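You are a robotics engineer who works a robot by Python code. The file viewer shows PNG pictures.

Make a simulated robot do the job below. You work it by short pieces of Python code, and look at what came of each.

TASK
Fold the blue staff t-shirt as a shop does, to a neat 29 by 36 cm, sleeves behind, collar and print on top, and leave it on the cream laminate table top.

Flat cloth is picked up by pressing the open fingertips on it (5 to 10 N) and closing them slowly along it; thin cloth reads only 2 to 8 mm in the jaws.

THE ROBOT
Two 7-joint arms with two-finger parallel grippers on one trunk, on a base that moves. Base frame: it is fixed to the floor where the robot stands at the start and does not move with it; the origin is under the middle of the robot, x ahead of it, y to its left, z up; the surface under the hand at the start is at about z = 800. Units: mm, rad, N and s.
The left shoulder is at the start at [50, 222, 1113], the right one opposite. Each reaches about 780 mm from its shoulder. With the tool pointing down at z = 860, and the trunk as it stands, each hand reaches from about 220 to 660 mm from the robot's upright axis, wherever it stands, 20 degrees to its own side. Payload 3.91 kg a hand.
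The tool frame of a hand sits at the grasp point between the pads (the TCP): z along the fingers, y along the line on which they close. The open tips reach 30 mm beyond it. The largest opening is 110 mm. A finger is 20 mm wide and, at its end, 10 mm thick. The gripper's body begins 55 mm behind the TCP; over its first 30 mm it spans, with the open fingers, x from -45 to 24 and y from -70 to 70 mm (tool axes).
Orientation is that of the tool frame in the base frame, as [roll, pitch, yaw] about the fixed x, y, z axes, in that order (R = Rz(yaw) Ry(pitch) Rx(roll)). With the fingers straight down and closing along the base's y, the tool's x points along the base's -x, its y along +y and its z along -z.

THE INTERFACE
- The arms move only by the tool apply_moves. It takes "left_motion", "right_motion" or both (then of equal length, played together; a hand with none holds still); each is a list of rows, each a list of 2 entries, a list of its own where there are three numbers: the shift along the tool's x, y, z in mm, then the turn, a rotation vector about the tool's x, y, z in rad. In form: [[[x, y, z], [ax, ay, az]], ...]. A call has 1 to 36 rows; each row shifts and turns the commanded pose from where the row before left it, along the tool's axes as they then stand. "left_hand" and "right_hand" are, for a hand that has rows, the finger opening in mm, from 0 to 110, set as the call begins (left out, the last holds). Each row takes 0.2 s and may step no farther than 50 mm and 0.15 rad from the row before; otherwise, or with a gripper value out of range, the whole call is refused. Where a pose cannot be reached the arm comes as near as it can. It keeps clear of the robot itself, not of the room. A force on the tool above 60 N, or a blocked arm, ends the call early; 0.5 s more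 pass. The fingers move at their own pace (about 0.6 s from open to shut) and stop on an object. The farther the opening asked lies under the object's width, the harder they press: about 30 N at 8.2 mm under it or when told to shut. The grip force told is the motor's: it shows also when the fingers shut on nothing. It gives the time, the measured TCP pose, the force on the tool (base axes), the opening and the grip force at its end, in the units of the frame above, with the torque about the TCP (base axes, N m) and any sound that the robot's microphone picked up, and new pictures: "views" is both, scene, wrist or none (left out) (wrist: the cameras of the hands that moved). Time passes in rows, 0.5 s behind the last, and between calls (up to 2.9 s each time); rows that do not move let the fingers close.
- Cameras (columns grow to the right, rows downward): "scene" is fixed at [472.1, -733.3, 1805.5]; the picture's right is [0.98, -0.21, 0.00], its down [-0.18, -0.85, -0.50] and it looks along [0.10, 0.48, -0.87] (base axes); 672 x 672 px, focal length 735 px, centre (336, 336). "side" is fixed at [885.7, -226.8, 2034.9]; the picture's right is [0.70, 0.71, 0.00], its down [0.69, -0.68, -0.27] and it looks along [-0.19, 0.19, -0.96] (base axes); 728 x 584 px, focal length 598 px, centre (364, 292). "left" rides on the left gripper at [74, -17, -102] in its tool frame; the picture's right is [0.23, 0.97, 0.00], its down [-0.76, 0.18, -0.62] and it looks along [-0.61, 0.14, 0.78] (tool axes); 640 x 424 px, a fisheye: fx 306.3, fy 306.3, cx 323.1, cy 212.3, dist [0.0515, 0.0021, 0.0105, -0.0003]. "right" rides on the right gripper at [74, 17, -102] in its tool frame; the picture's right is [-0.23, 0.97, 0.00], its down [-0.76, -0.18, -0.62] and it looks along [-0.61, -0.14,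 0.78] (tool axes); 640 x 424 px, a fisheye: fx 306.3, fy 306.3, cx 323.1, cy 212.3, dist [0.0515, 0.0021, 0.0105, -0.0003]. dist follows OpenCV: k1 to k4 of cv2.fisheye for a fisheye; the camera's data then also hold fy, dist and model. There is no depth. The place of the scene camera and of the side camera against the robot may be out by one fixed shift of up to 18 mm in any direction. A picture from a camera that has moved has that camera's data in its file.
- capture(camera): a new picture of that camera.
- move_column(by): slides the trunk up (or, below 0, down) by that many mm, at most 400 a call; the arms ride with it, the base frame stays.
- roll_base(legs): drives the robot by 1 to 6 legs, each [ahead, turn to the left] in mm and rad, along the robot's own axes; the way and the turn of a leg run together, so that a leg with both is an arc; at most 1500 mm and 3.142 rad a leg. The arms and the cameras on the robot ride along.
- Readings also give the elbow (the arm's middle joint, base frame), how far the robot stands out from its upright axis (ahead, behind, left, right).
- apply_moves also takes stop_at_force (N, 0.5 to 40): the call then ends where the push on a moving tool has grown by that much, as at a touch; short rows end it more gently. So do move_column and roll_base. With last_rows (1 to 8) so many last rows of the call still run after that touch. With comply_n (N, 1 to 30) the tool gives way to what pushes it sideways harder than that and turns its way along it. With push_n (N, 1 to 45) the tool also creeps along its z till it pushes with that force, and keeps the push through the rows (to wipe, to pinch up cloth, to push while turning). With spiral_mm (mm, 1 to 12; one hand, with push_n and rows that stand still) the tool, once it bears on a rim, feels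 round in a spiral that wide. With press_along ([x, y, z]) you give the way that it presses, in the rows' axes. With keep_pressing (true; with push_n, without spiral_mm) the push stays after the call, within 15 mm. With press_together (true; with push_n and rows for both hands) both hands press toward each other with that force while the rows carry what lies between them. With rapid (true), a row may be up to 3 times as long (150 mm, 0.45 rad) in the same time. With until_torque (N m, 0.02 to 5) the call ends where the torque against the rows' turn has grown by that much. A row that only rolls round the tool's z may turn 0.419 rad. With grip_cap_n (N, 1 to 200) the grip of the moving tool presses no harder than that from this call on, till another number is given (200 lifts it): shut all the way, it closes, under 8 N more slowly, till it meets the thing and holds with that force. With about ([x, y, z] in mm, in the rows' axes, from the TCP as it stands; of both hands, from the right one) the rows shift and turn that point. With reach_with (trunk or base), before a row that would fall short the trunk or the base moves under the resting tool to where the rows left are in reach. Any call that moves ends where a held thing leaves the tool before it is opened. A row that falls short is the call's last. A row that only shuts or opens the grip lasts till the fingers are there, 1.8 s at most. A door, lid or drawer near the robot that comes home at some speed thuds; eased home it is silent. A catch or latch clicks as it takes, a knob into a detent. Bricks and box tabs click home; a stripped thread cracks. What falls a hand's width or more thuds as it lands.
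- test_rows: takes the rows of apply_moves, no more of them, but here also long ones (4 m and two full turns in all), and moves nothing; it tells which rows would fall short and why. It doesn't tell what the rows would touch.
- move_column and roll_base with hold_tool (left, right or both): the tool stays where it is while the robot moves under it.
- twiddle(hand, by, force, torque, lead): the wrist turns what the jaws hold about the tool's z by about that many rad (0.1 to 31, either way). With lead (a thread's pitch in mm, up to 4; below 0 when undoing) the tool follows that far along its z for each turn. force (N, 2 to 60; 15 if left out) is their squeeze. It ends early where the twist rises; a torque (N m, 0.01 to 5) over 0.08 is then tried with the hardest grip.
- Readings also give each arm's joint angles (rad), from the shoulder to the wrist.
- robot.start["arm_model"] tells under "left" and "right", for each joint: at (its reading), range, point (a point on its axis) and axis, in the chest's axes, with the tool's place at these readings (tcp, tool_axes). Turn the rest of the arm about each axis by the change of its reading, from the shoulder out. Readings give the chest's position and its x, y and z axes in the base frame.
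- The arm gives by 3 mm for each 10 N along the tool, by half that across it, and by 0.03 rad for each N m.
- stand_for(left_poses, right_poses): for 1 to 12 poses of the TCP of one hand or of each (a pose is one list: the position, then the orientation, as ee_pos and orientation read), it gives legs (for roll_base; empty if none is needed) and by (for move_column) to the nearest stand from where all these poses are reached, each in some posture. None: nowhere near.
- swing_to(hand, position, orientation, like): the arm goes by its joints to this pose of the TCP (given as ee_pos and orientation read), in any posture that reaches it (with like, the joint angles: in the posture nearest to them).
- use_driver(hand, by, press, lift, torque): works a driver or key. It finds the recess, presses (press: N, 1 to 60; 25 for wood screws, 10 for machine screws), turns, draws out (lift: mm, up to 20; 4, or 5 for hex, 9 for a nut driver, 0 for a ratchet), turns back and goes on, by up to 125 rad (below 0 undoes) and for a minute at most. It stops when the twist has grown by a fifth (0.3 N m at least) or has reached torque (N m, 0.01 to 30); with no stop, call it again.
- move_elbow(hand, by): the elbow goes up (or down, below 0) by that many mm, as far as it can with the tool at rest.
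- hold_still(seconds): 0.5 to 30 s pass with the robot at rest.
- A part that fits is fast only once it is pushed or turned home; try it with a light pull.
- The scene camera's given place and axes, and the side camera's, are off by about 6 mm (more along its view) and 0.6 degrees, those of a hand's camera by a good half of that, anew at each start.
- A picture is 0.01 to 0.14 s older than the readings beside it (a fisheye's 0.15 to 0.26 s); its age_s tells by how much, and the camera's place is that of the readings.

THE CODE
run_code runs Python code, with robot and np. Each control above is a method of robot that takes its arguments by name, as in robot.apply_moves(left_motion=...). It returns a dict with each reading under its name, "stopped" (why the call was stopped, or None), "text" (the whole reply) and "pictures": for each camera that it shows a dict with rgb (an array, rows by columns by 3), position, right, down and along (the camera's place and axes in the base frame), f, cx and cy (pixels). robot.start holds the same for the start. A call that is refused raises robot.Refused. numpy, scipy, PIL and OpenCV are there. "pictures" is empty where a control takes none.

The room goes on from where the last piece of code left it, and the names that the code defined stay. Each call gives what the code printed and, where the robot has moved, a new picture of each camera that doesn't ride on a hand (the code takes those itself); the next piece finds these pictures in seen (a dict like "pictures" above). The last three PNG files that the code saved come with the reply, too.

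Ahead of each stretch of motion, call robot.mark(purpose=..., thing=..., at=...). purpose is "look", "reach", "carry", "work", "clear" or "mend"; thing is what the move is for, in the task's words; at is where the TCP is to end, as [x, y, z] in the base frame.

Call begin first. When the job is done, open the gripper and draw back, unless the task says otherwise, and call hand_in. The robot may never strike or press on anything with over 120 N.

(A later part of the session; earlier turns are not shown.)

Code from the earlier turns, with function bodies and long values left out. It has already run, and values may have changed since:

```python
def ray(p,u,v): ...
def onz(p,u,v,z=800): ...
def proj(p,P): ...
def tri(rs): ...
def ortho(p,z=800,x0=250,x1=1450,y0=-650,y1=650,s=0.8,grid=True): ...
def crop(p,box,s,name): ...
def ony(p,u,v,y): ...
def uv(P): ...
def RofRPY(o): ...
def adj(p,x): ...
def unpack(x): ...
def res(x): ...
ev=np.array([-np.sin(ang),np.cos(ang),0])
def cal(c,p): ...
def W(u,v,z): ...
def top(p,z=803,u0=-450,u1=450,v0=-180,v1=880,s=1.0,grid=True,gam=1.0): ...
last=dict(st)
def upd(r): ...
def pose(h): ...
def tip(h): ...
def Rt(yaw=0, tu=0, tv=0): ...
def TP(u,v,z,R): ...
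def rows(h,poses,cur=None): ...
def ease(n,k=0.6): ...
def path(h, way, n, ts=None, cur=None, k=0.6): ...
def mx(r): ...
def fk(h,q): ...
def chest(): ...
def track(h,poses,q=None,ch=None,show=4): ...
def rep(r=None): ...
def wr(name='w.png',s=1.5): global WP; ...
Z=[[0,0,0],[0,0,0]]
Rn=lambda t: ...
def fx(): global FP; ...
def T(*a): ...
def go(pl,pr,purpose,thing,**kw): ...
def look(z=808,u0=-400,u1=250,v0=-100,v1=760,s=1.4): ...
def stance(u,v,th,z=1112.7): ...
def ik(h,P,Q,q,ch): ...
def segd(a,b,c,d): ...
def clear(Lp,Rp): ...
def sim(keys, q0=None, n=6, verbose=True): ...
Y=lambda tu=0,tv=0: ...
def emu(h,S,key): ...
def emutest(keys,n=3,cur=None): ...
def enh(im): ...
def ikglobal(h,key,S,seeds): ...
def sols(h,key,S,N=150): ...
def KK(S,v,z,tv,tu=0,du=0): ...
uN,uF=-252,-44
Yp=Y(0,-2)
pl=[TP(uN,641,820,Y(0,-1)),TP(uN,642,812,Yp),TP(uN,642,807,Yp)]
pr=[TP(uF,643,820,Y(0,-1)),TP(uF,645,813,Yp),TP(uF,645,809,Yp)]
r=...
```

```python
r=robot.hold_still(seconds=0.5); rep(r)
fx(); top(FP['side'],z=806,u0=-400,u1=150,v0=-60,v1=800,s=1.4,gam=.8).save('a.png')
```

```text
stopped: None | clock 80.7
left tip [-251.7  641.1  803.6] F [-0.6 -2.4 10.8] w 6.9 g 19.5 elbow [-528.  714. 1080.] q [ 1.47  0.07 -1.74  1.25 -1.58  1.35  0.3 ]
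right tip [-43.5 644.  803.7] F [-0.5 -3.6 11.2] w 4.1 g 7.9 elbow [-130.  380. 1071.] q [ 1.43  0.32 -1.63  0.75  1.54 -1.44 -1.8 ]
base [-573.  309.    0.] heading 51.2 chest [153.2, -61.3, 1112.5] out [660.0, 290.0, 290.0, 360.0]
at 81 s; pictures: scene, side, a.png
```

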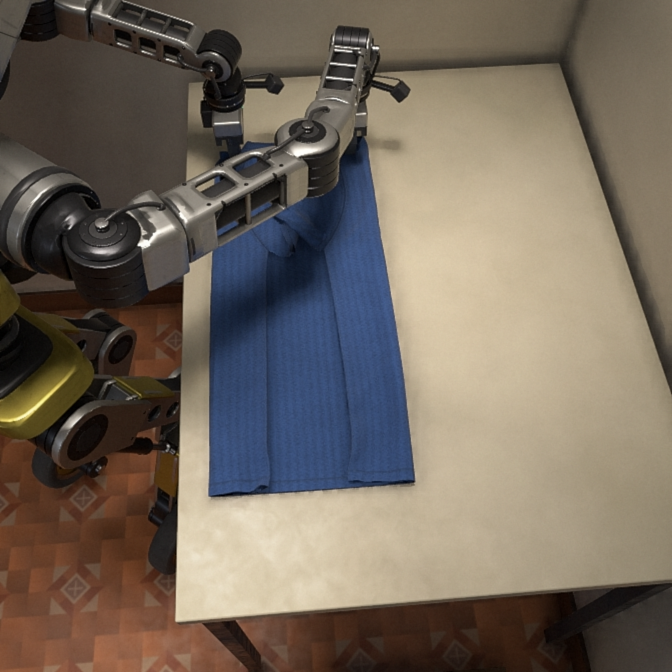

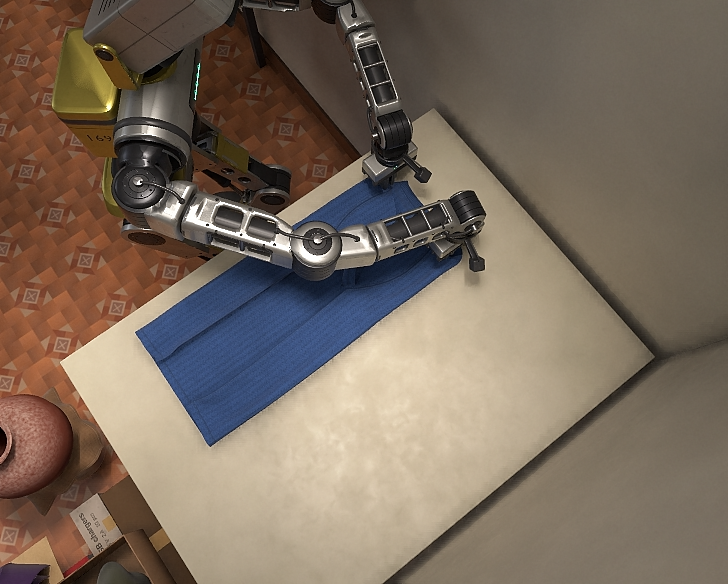

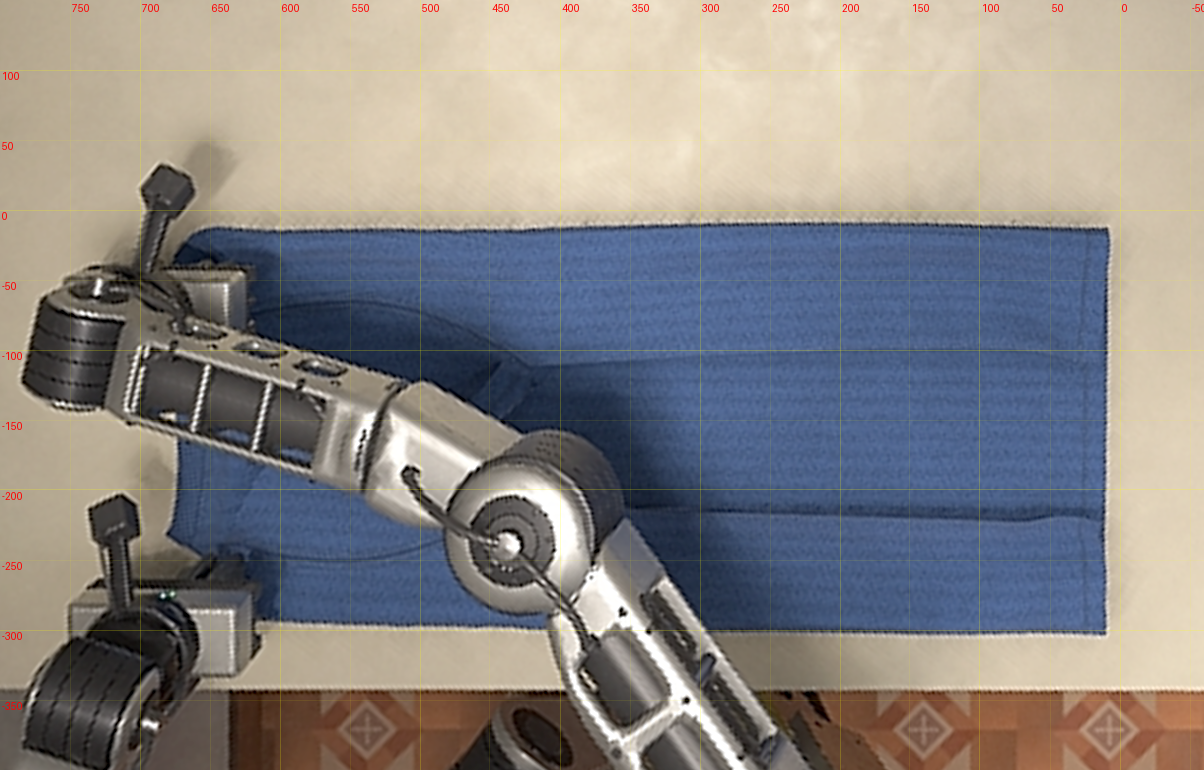

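```python
robot.mark(purpose='mend',thing='blue staff t-shirt (far shoulder: outer finger slid over the body)',at=W(uF,644,849).round().tolist())
r=robot.apply_moves(right_motion=[Z,Z]+rows('right',[TP(uF,644,812,Yp),TP(uF,644,822,Yp)])+[Z],right_hand=0,grip_cap_n=200); rep(r)
wr(); crop(WP['right'],(200,70,420,290),5,'a.png')
```

```text
stopped: None | clock 82.7
left tip [-251.6  641.2  803.6] F [-1.7 -3.1 11.5] w 6.9 g 19.4 elbow [-528.  714. 1080.] q [ 1.48  0.07 -1.74  1.25 -1.58  1.36  0.3 ]
right tip [-44.  644.7 816.4] F [-0.1 -3.1  0.7] w 2.8 g 4.0 elbow [-128.  380. 1077.] q [ 1.45  0.33 -1.62  0.77  1.55 -1.46 -1.81]
base [-573.  309.    0.] heading 51.2 chest [154.0, -60.9, 1112.4] out [660.0, 290.0, 290.0, 360.0]
at 83 s; pictures: scene, side, w.png, a.png
```

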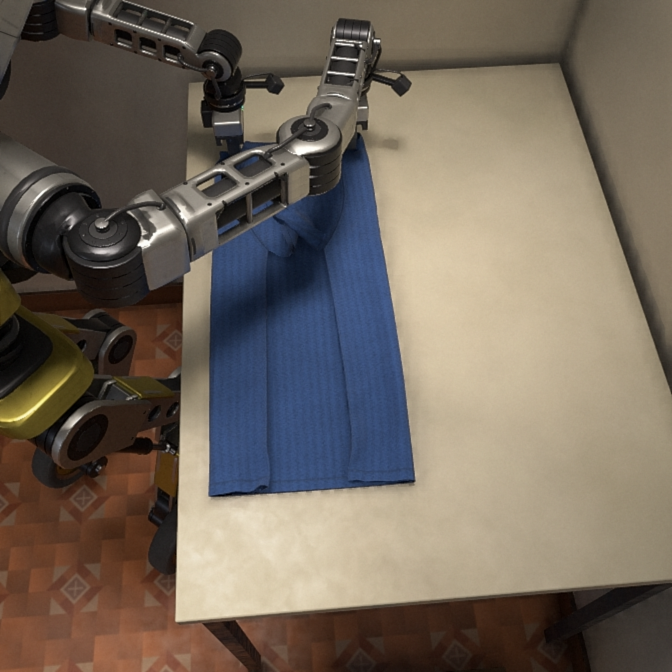

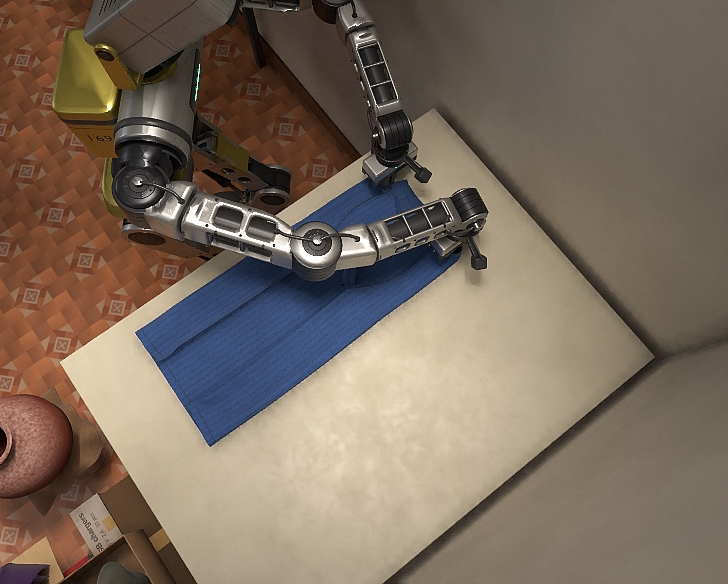

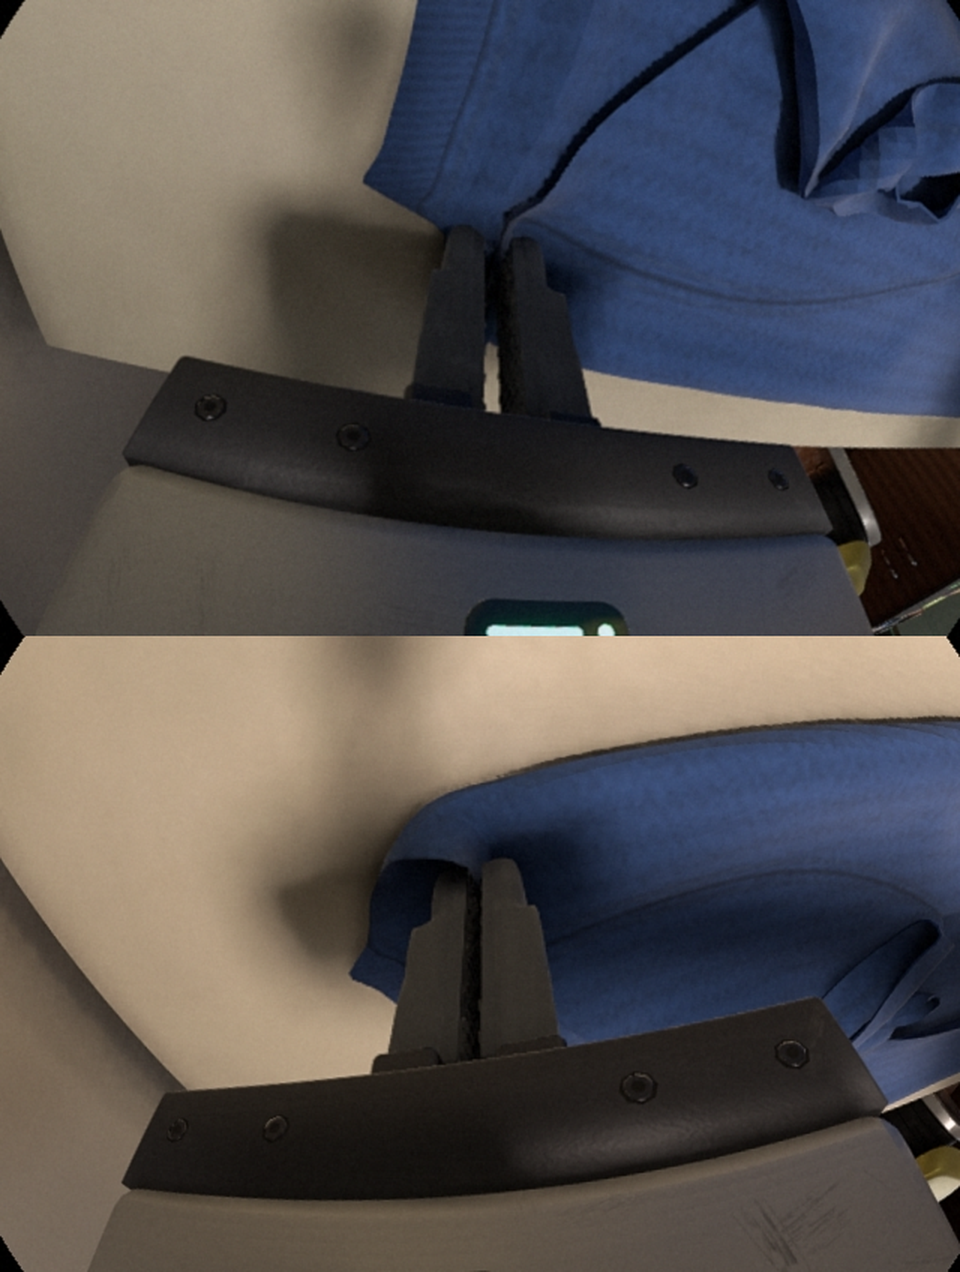

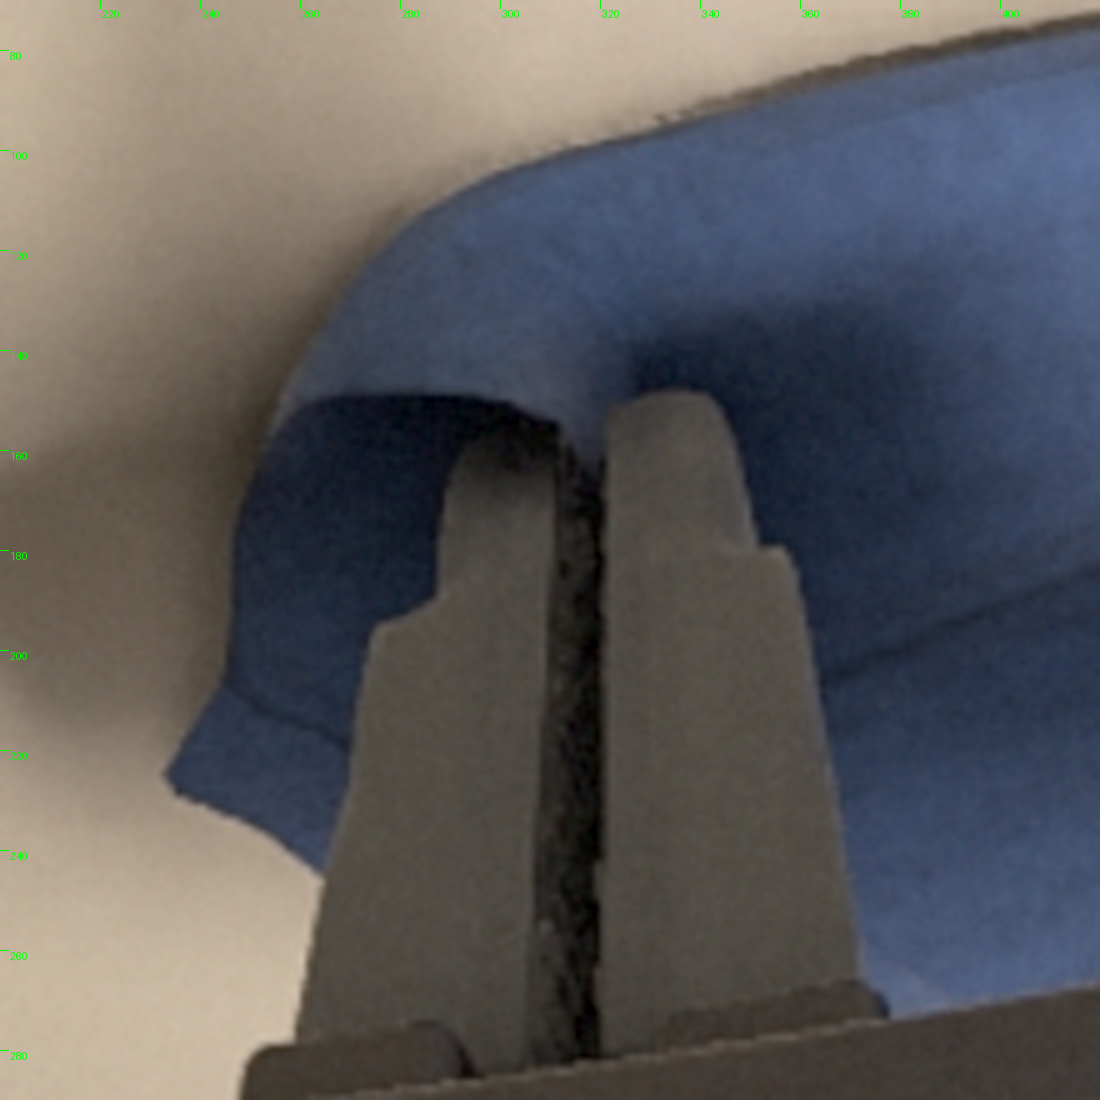

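```python
Yq=Y(0,-4)
pr=[TP(uF,650,817,Y(0,-3)),TP(uF,656,818,Yq),TP(uF,660,818,Yq)]
robot.mark(purpose='mend',thing='blue staff t-shirt (grip the far shoulder anew)',at=W(uF,660,833).round().tolist())
r=robot.apply_moves(right_motion=rows('right',pr),right_hand=40); rep(r)
wr(); top(WP['right'],z=805,u0=-130,u1=50,v0=580,v1=760,s=4,gam=.6).save('a.png')
```

```text
stopped: None | clock 83.8
left tip [-251.6  641.2  803.6] F [-1.4 -3.  11.7] w 6.9 g 20.2 elbow [-528.  714. 1080.] q [ 1.48  0.07 -1.74  1.25 -1.58  1.36  0.3 ]
right tip [-44.3 659.7 817. ] F [-0.1 -2.7 -0.1] w 39.7 g 0.1 elbow [-156.  412. 1076.] q [ 1.45  0.18 -1.62  0.52  1.55 -1.5  -1.9 ]
base [-573.  309.    0.] heading 51.2 chest [154.0, -60.9, 1112.4] out [670.0, 290.0, 290.0, 320.0]
at 84 s; pictures: scene, side, w.png, a.png
```

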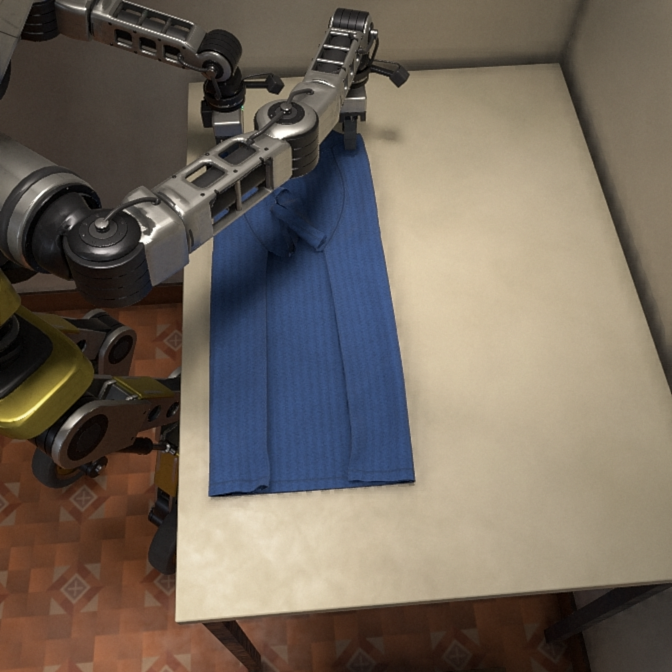

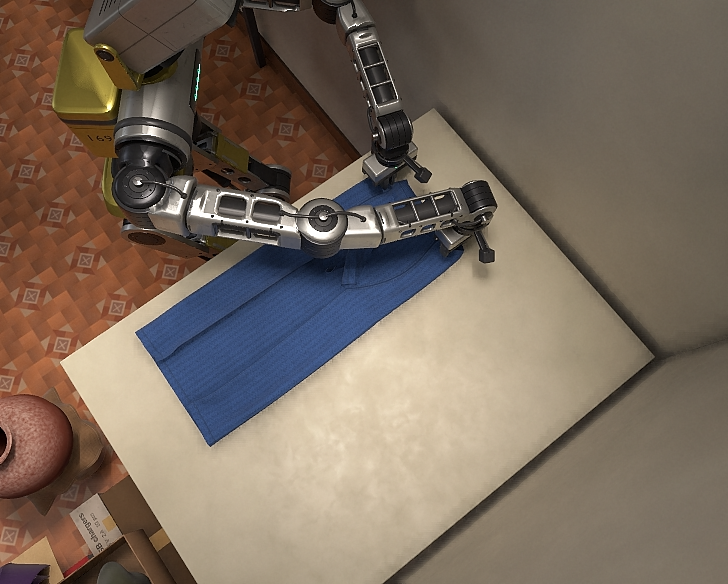

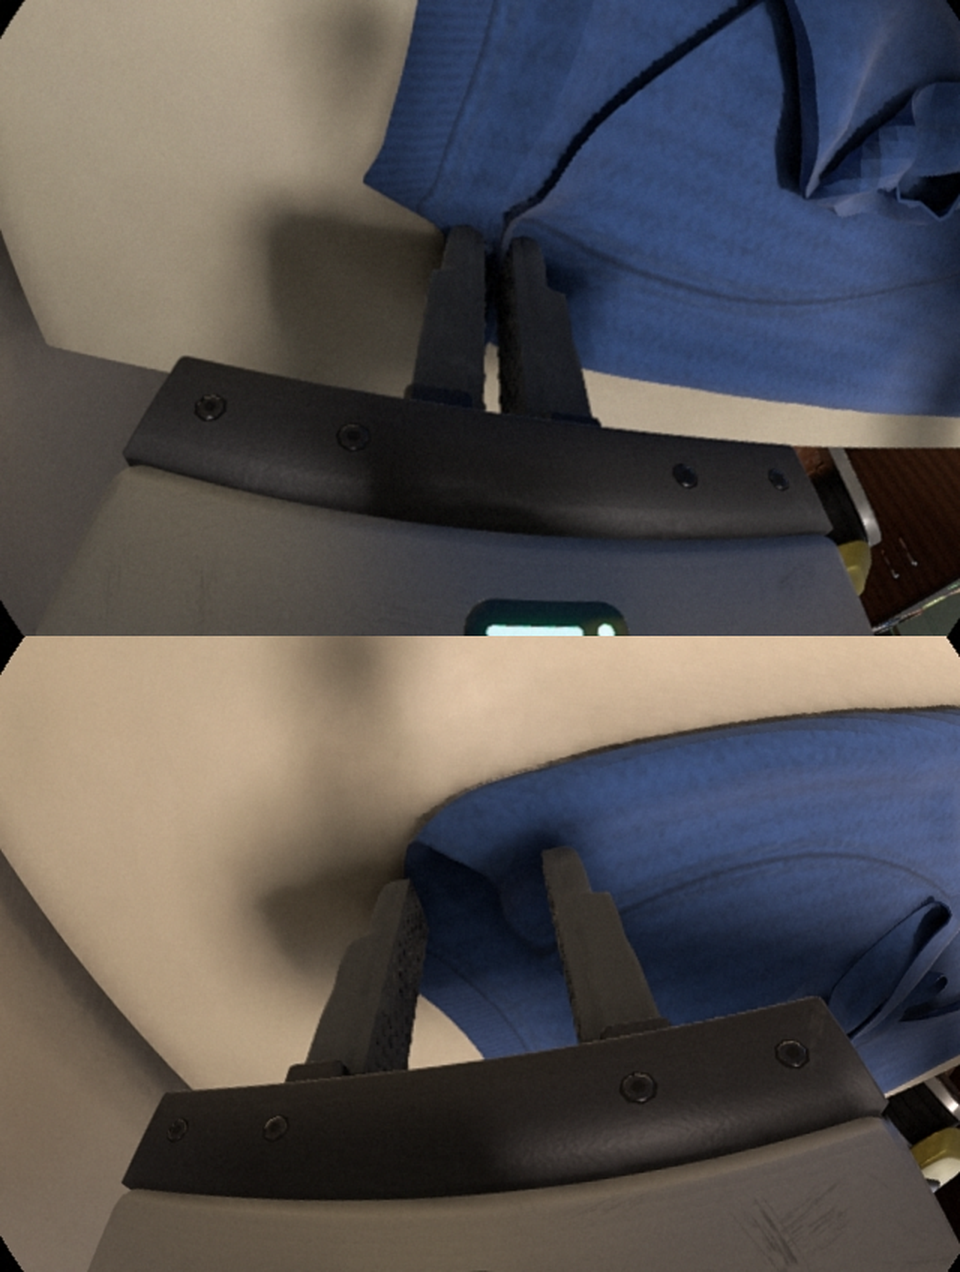

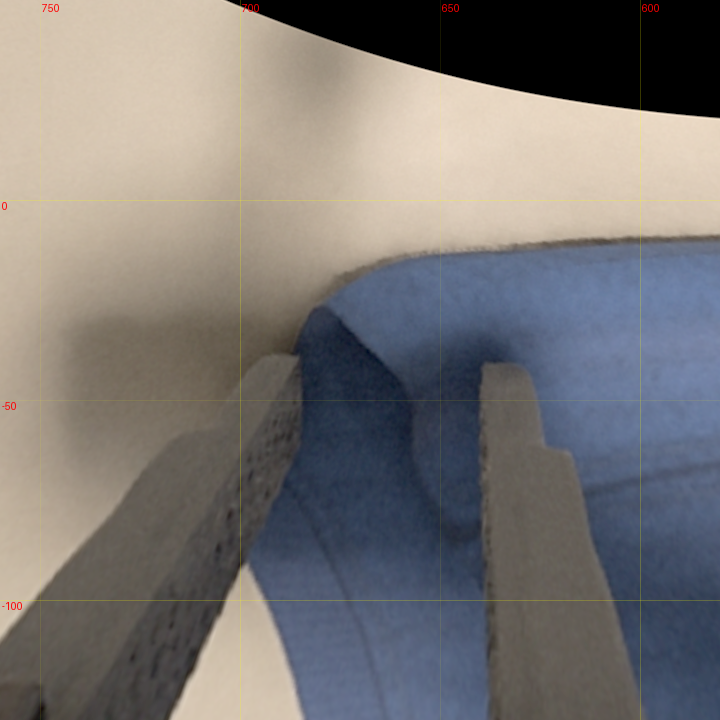

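```python
print('free',last['right_wrist_torque'])
r=robot.apply_moves(right_motion=rows('right',[TP(uF,659,811,Yq),TP(uF,659,807,Yq)])+[Z]*5,push_n=9); rep(r)
print('pressed',last['right_wrist_torque'])
wr('a.png')
if r['right_ft_force'][2]>6:
    t=tip('right'); R=pose('right')[1]; d=(R.T@(-ev*3.5)).tolist()
    r=robot.apply_moves(right_motion=[[d,[0,0,0]]]*4+[Z]*3,right_hand=0,push_n=9,grip_cap_n=25); rep(r)
wr(); crop(WP['right'],(200,70,420,290),5,'b.png')
```

```text
free [0.27, -0.15, -0.11]
stopped: None | clock 85.3
left tip [-251.5  641.1  803.5] F [-2.4 -2.3 13.3] w 6.9 g 20.0 elbow [-527.  714. 1080.] q [ 1.47  0.07 -1.74  1.25 -1.58  1.36  0.3 ]
right tip [-43.8 659.  803.6] F [ 0.3 -5.  10. ] w 39.6 g 0.0 elbow [-159.  414. 1068.] q [ 1.42  0.17 -1.61  0.5   1.53 -1.47 -1.91]
base [-573.  309.    0.] heading 51.2 chest [153.2, -61.4, 1112.4] out [670.0, 290.0, 290.0, 310.0]
pressed [0.4, 0.12, -0.08]
stopped: None | clock 86.9
left tip [-251.5  641.2  803.5] F [-2.  -2.6 13.5] w 6.9 g 19.8 elbow [-527.  714. 1080.] q [ 1.47  0.07 -1.74  1.25 -1.58  1.36  0.3 ]
right tip [-44.7 646.4 803.7] F [-0.2  0.7  7.2] w 2.4 g 24.5 elbow [-141.  395. 1068.] q [ 1.42  0.26 -1.61  0.65  1.52 -1.48 -1.84]
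base [-573.  309.    0.] heading 51.2 chest [153.2, -61.2, 1112.5] out [660.0, 290.0, 290.0, 340.0]
at 87 s; pictures: scene, side, a.png, w.png, b.png
```

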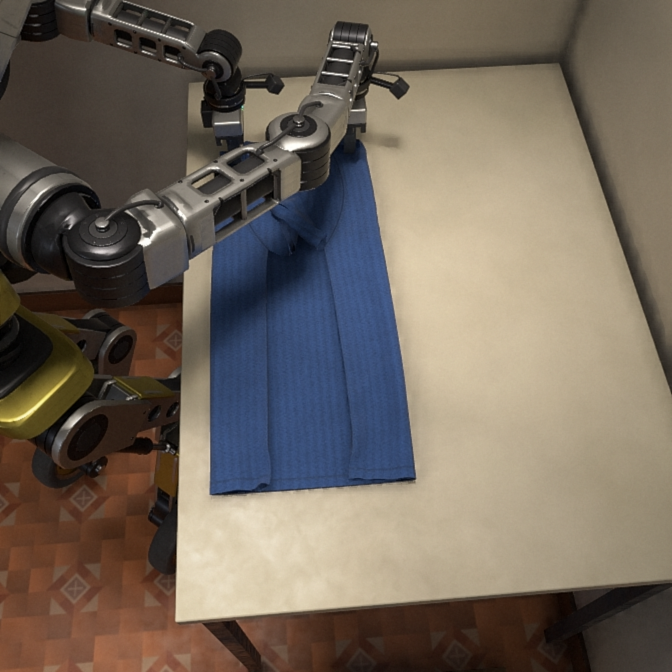

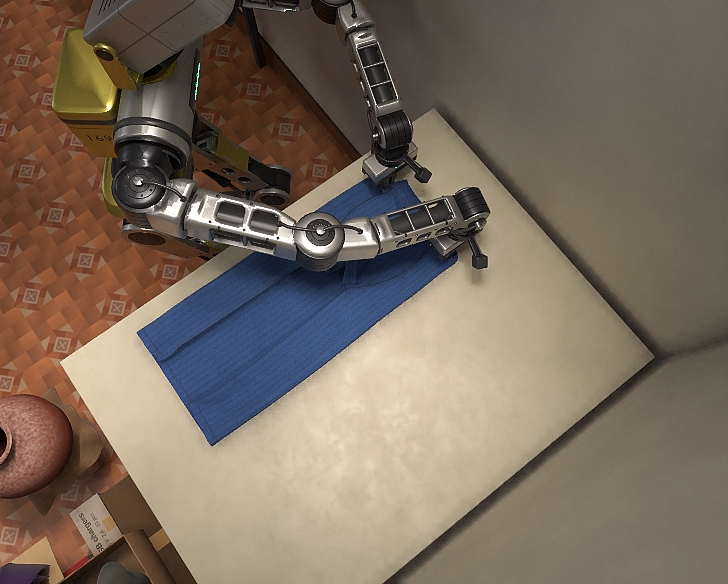

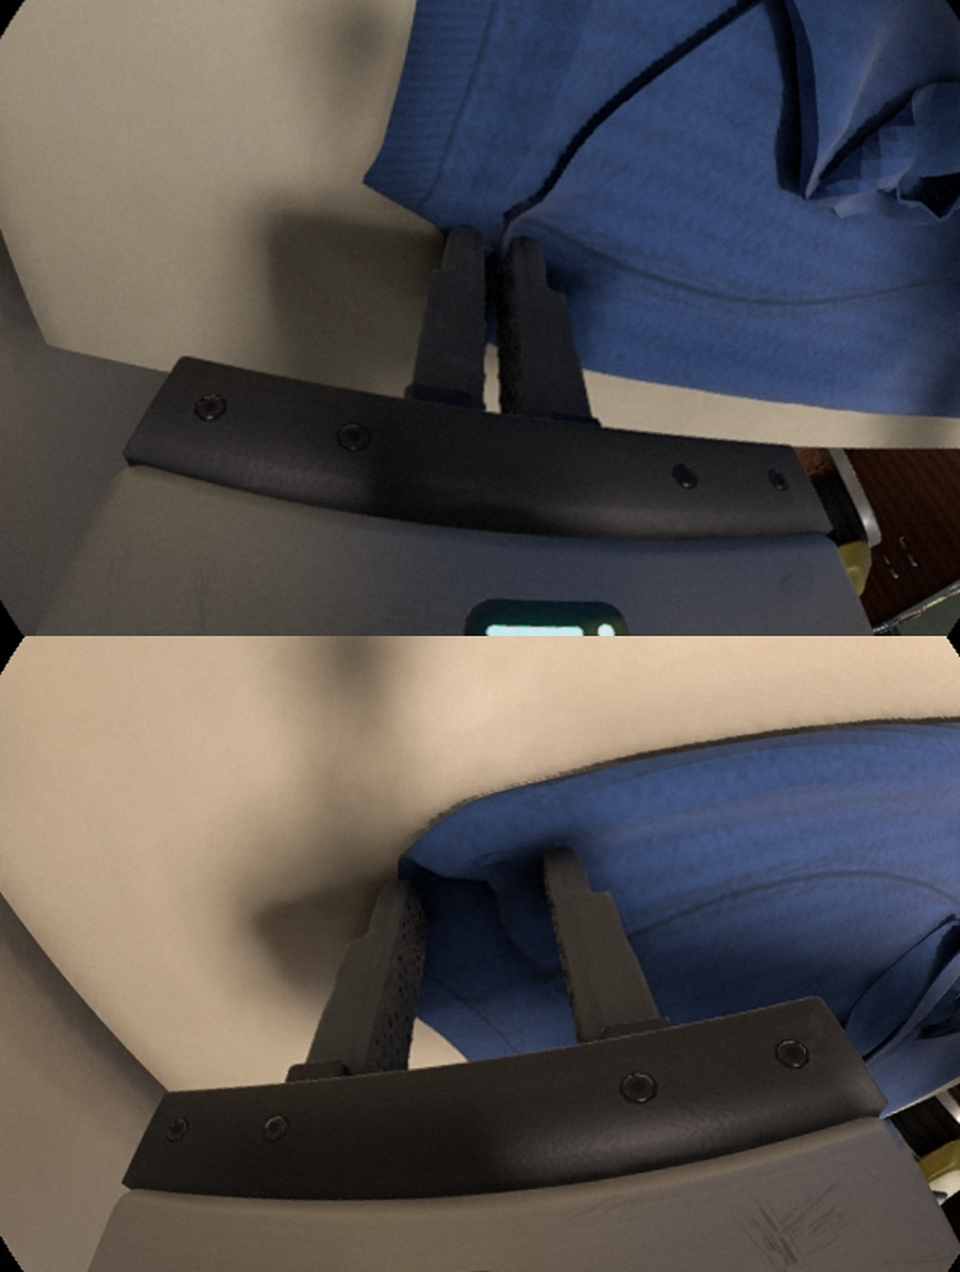

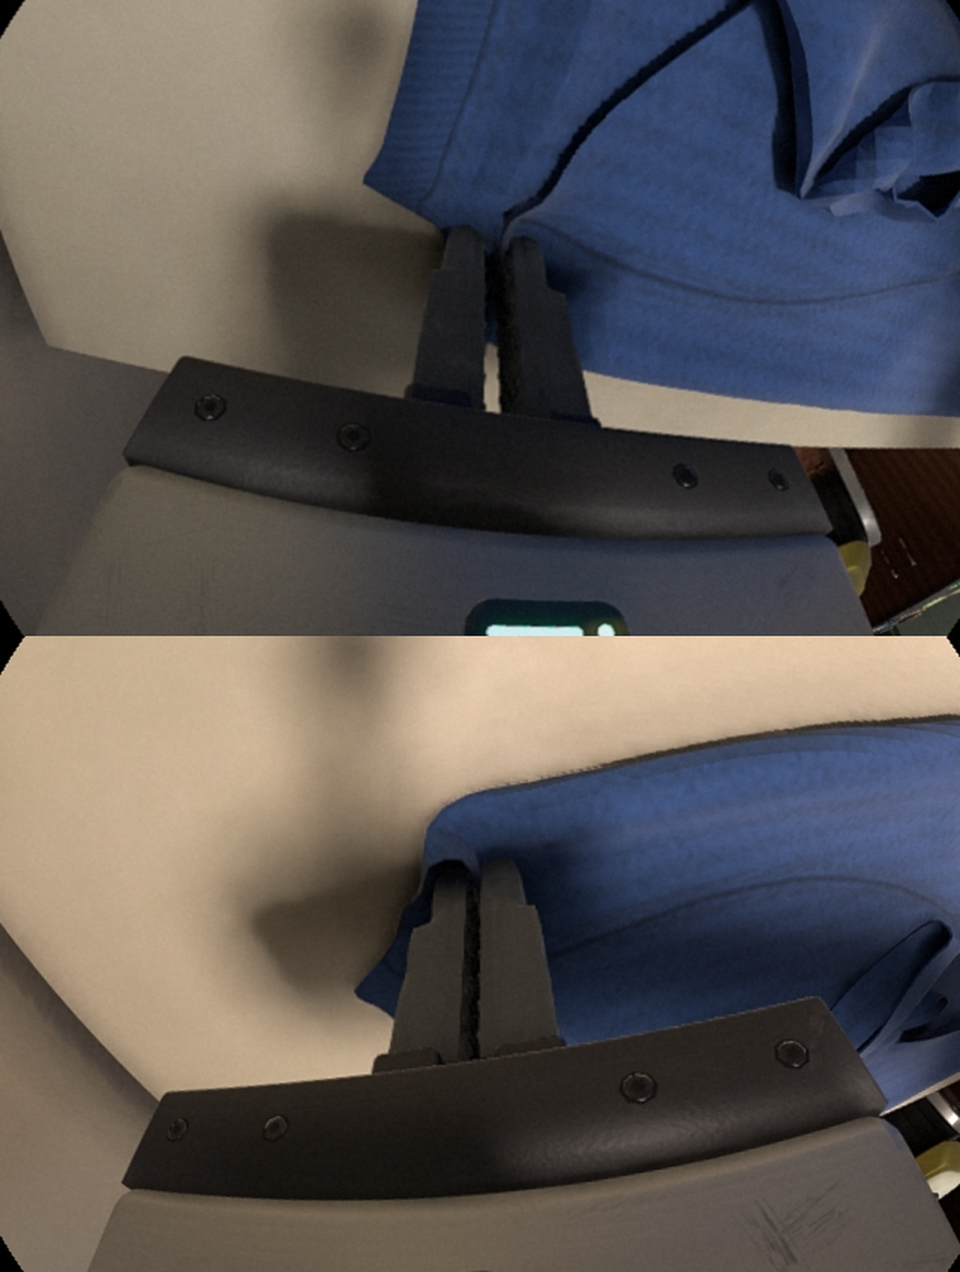

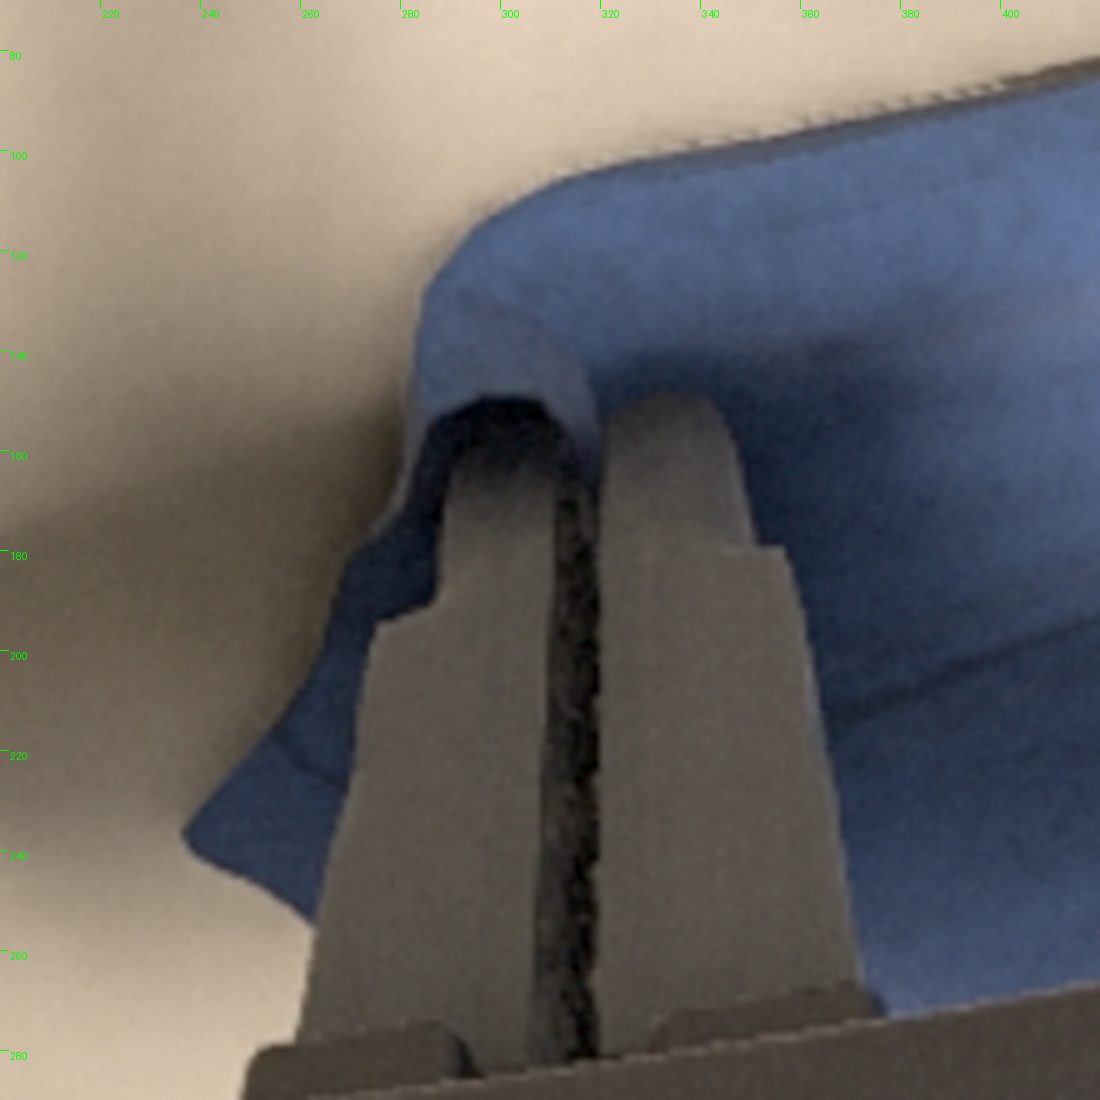

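```python
top(WP['right'],z=805,u0=-130,u1=50,v0=580,v1=760,s=4,gam=.6).save('b.png')
r=robot.apply_moves(right_motion=rows('right',[TP(uF,646,813,Yq),TP(uF,646,823,Yq)])); rep(r)
wr(); crop(WP['right'],(200,70,420,290),5,'a.png')
```

```text
stopped: None | clock 88.3
left tip [-251.3  641.2  803.5] F [-2.9 -3.  13.6] w 6.9 g 20.2 elbow [-527.  714. 1080.] q [ 1.47  0.07 -1.74  1.25 -1.58  1.36  0.3 ]
right tip [-43.5 643.7 817.9] F [ 1.1 -2.8  0.1] w 2.3 g 24.6 elbow [-137.  390. 1075.] q [ 1.44  0.28 -1.6   0.68  1.53 -1.51 -1.84]
base [-573.  309.    0.] heading 51.2 chest [153.8, -61.0, 1112.4] out [660.0, 290.0, 290.0, 340.0]
at 88 s; pictures: scene, side, b.png, w.png, a.png
```

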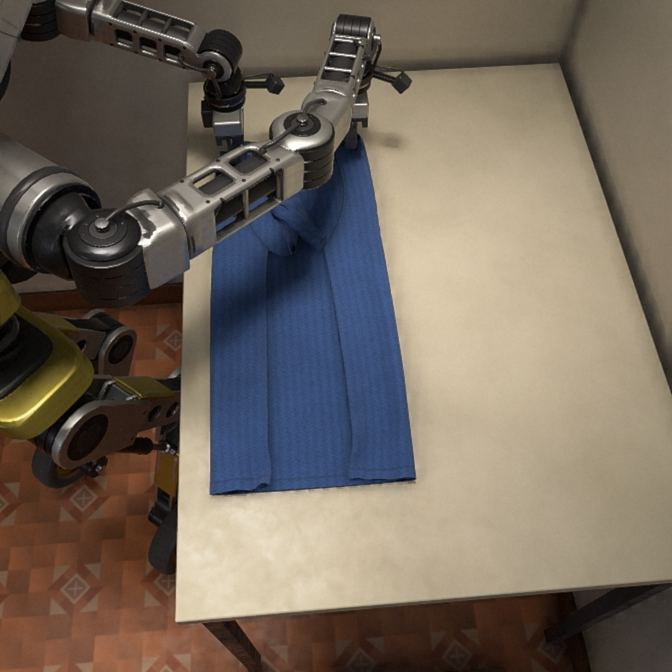

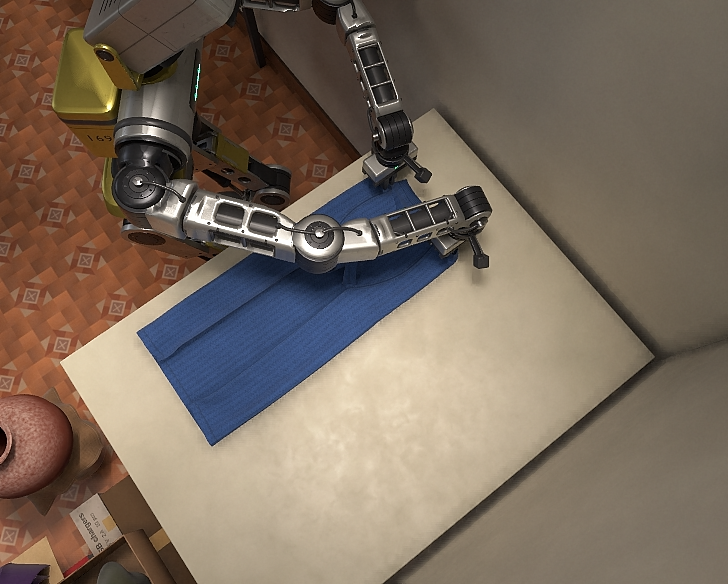

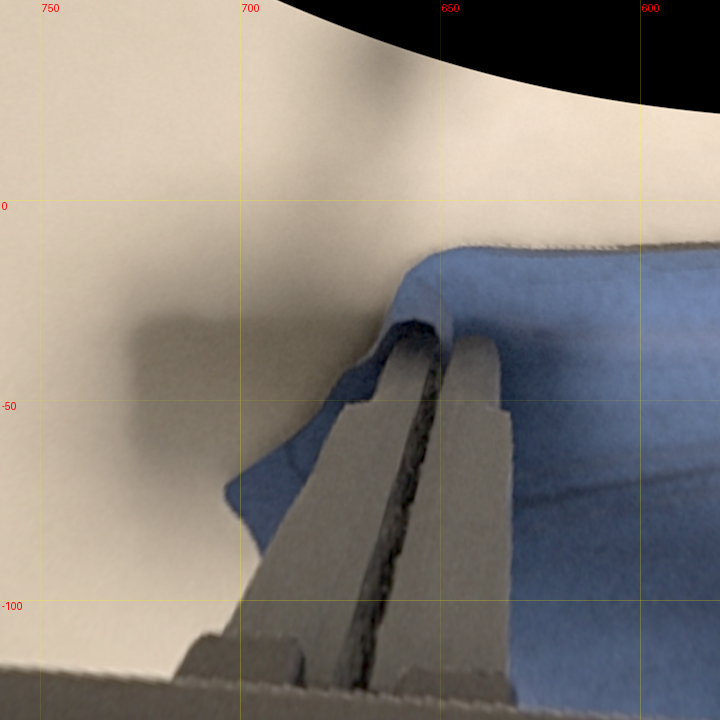

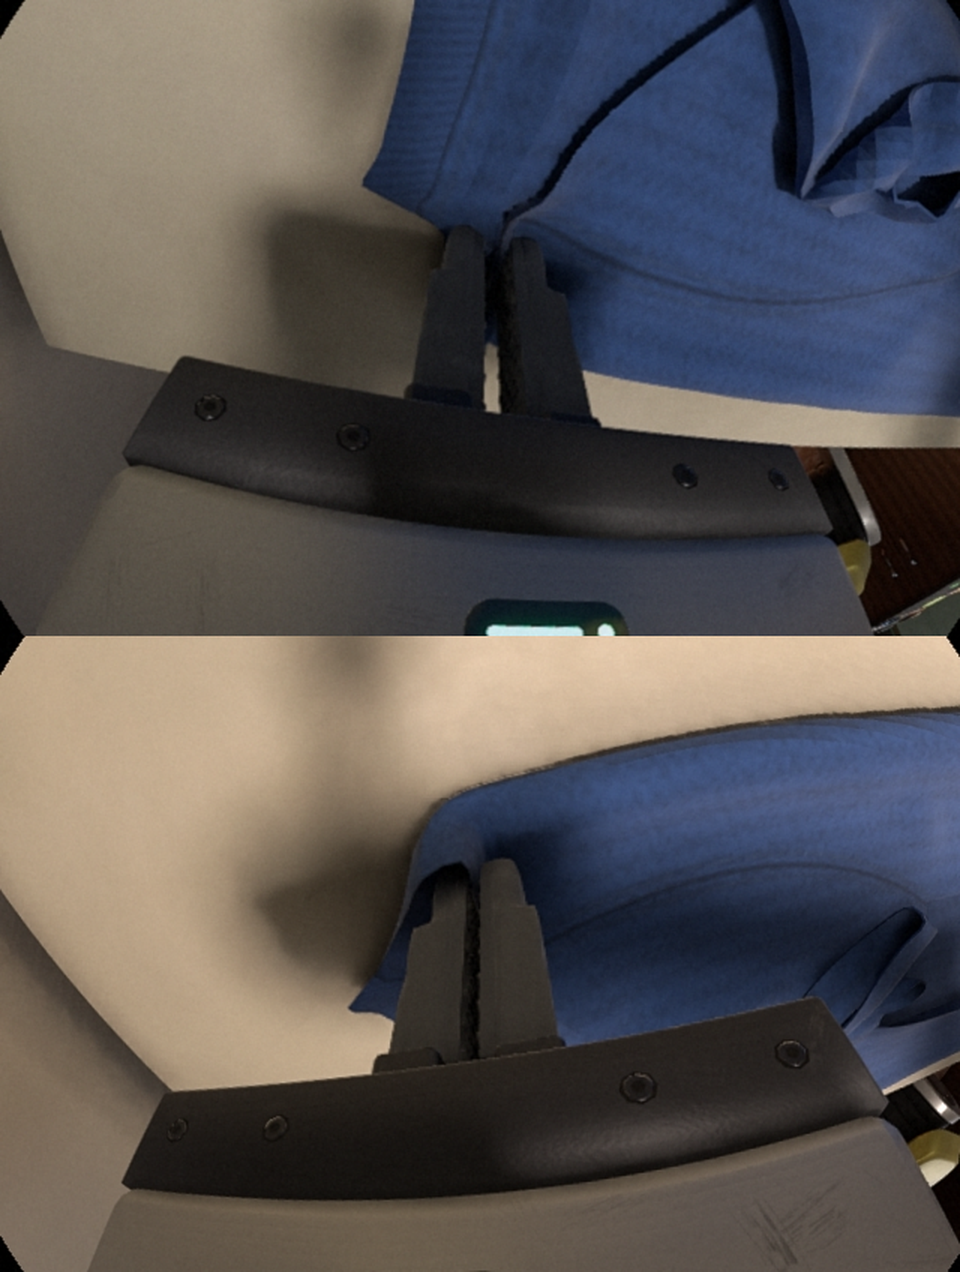

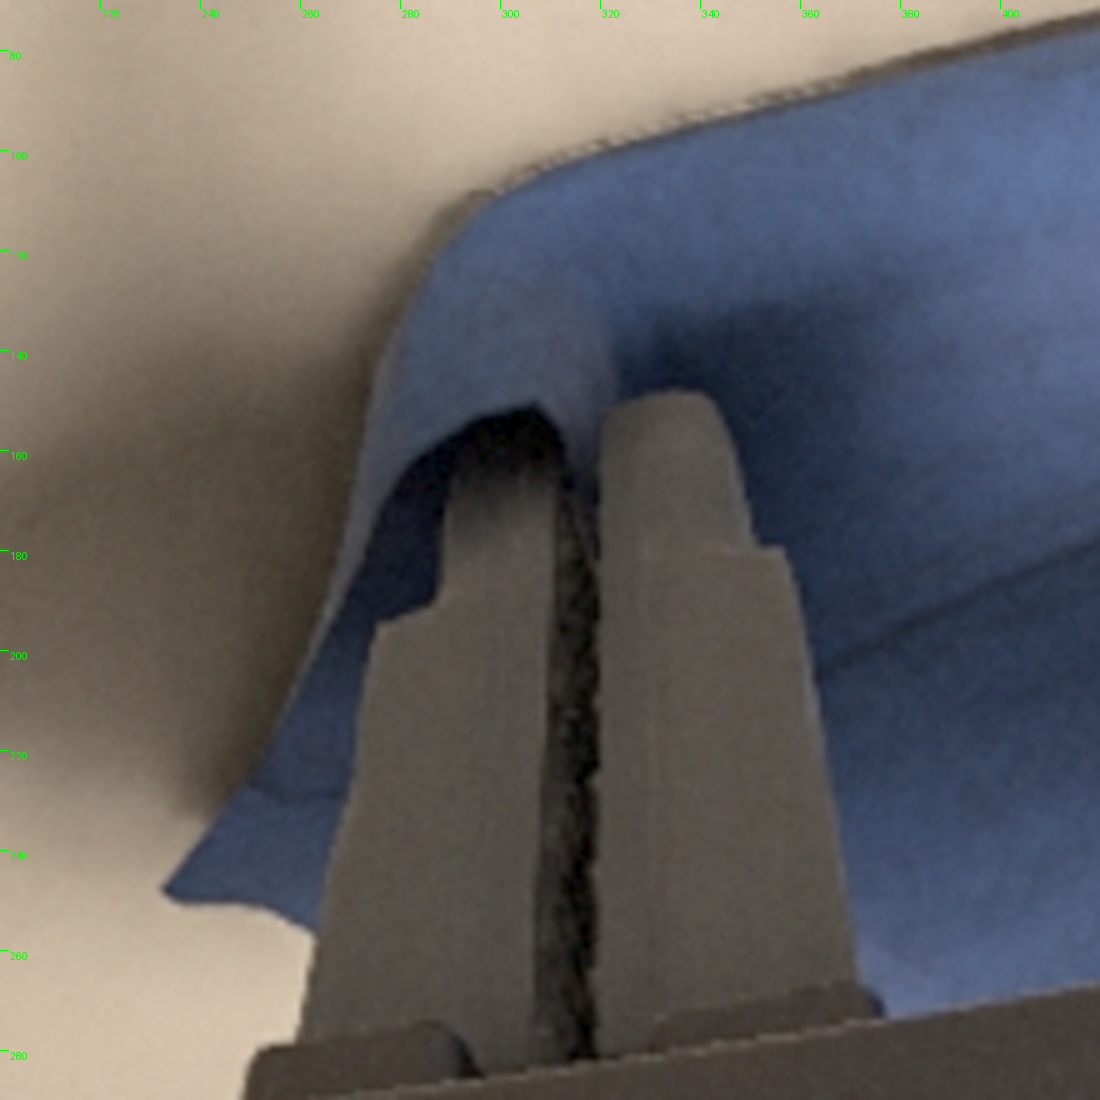

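```python
fx(); crop(FP['side'],(400,180,520,290),9,'a.png'); crop(FP['scene'],(290,100,400,190),10,'b.png')
for z in (804,812,820,830): print(z,uv(onz(WP['right'],232.5,248,z)).round())
```

```text
804 [-91. 716. 804.]
812 [-84. 711. 812.]
820 [-77. 707. 820.]
830 [-69. 701. 830.]
at 88 s; pictures: a.png, b.png
```

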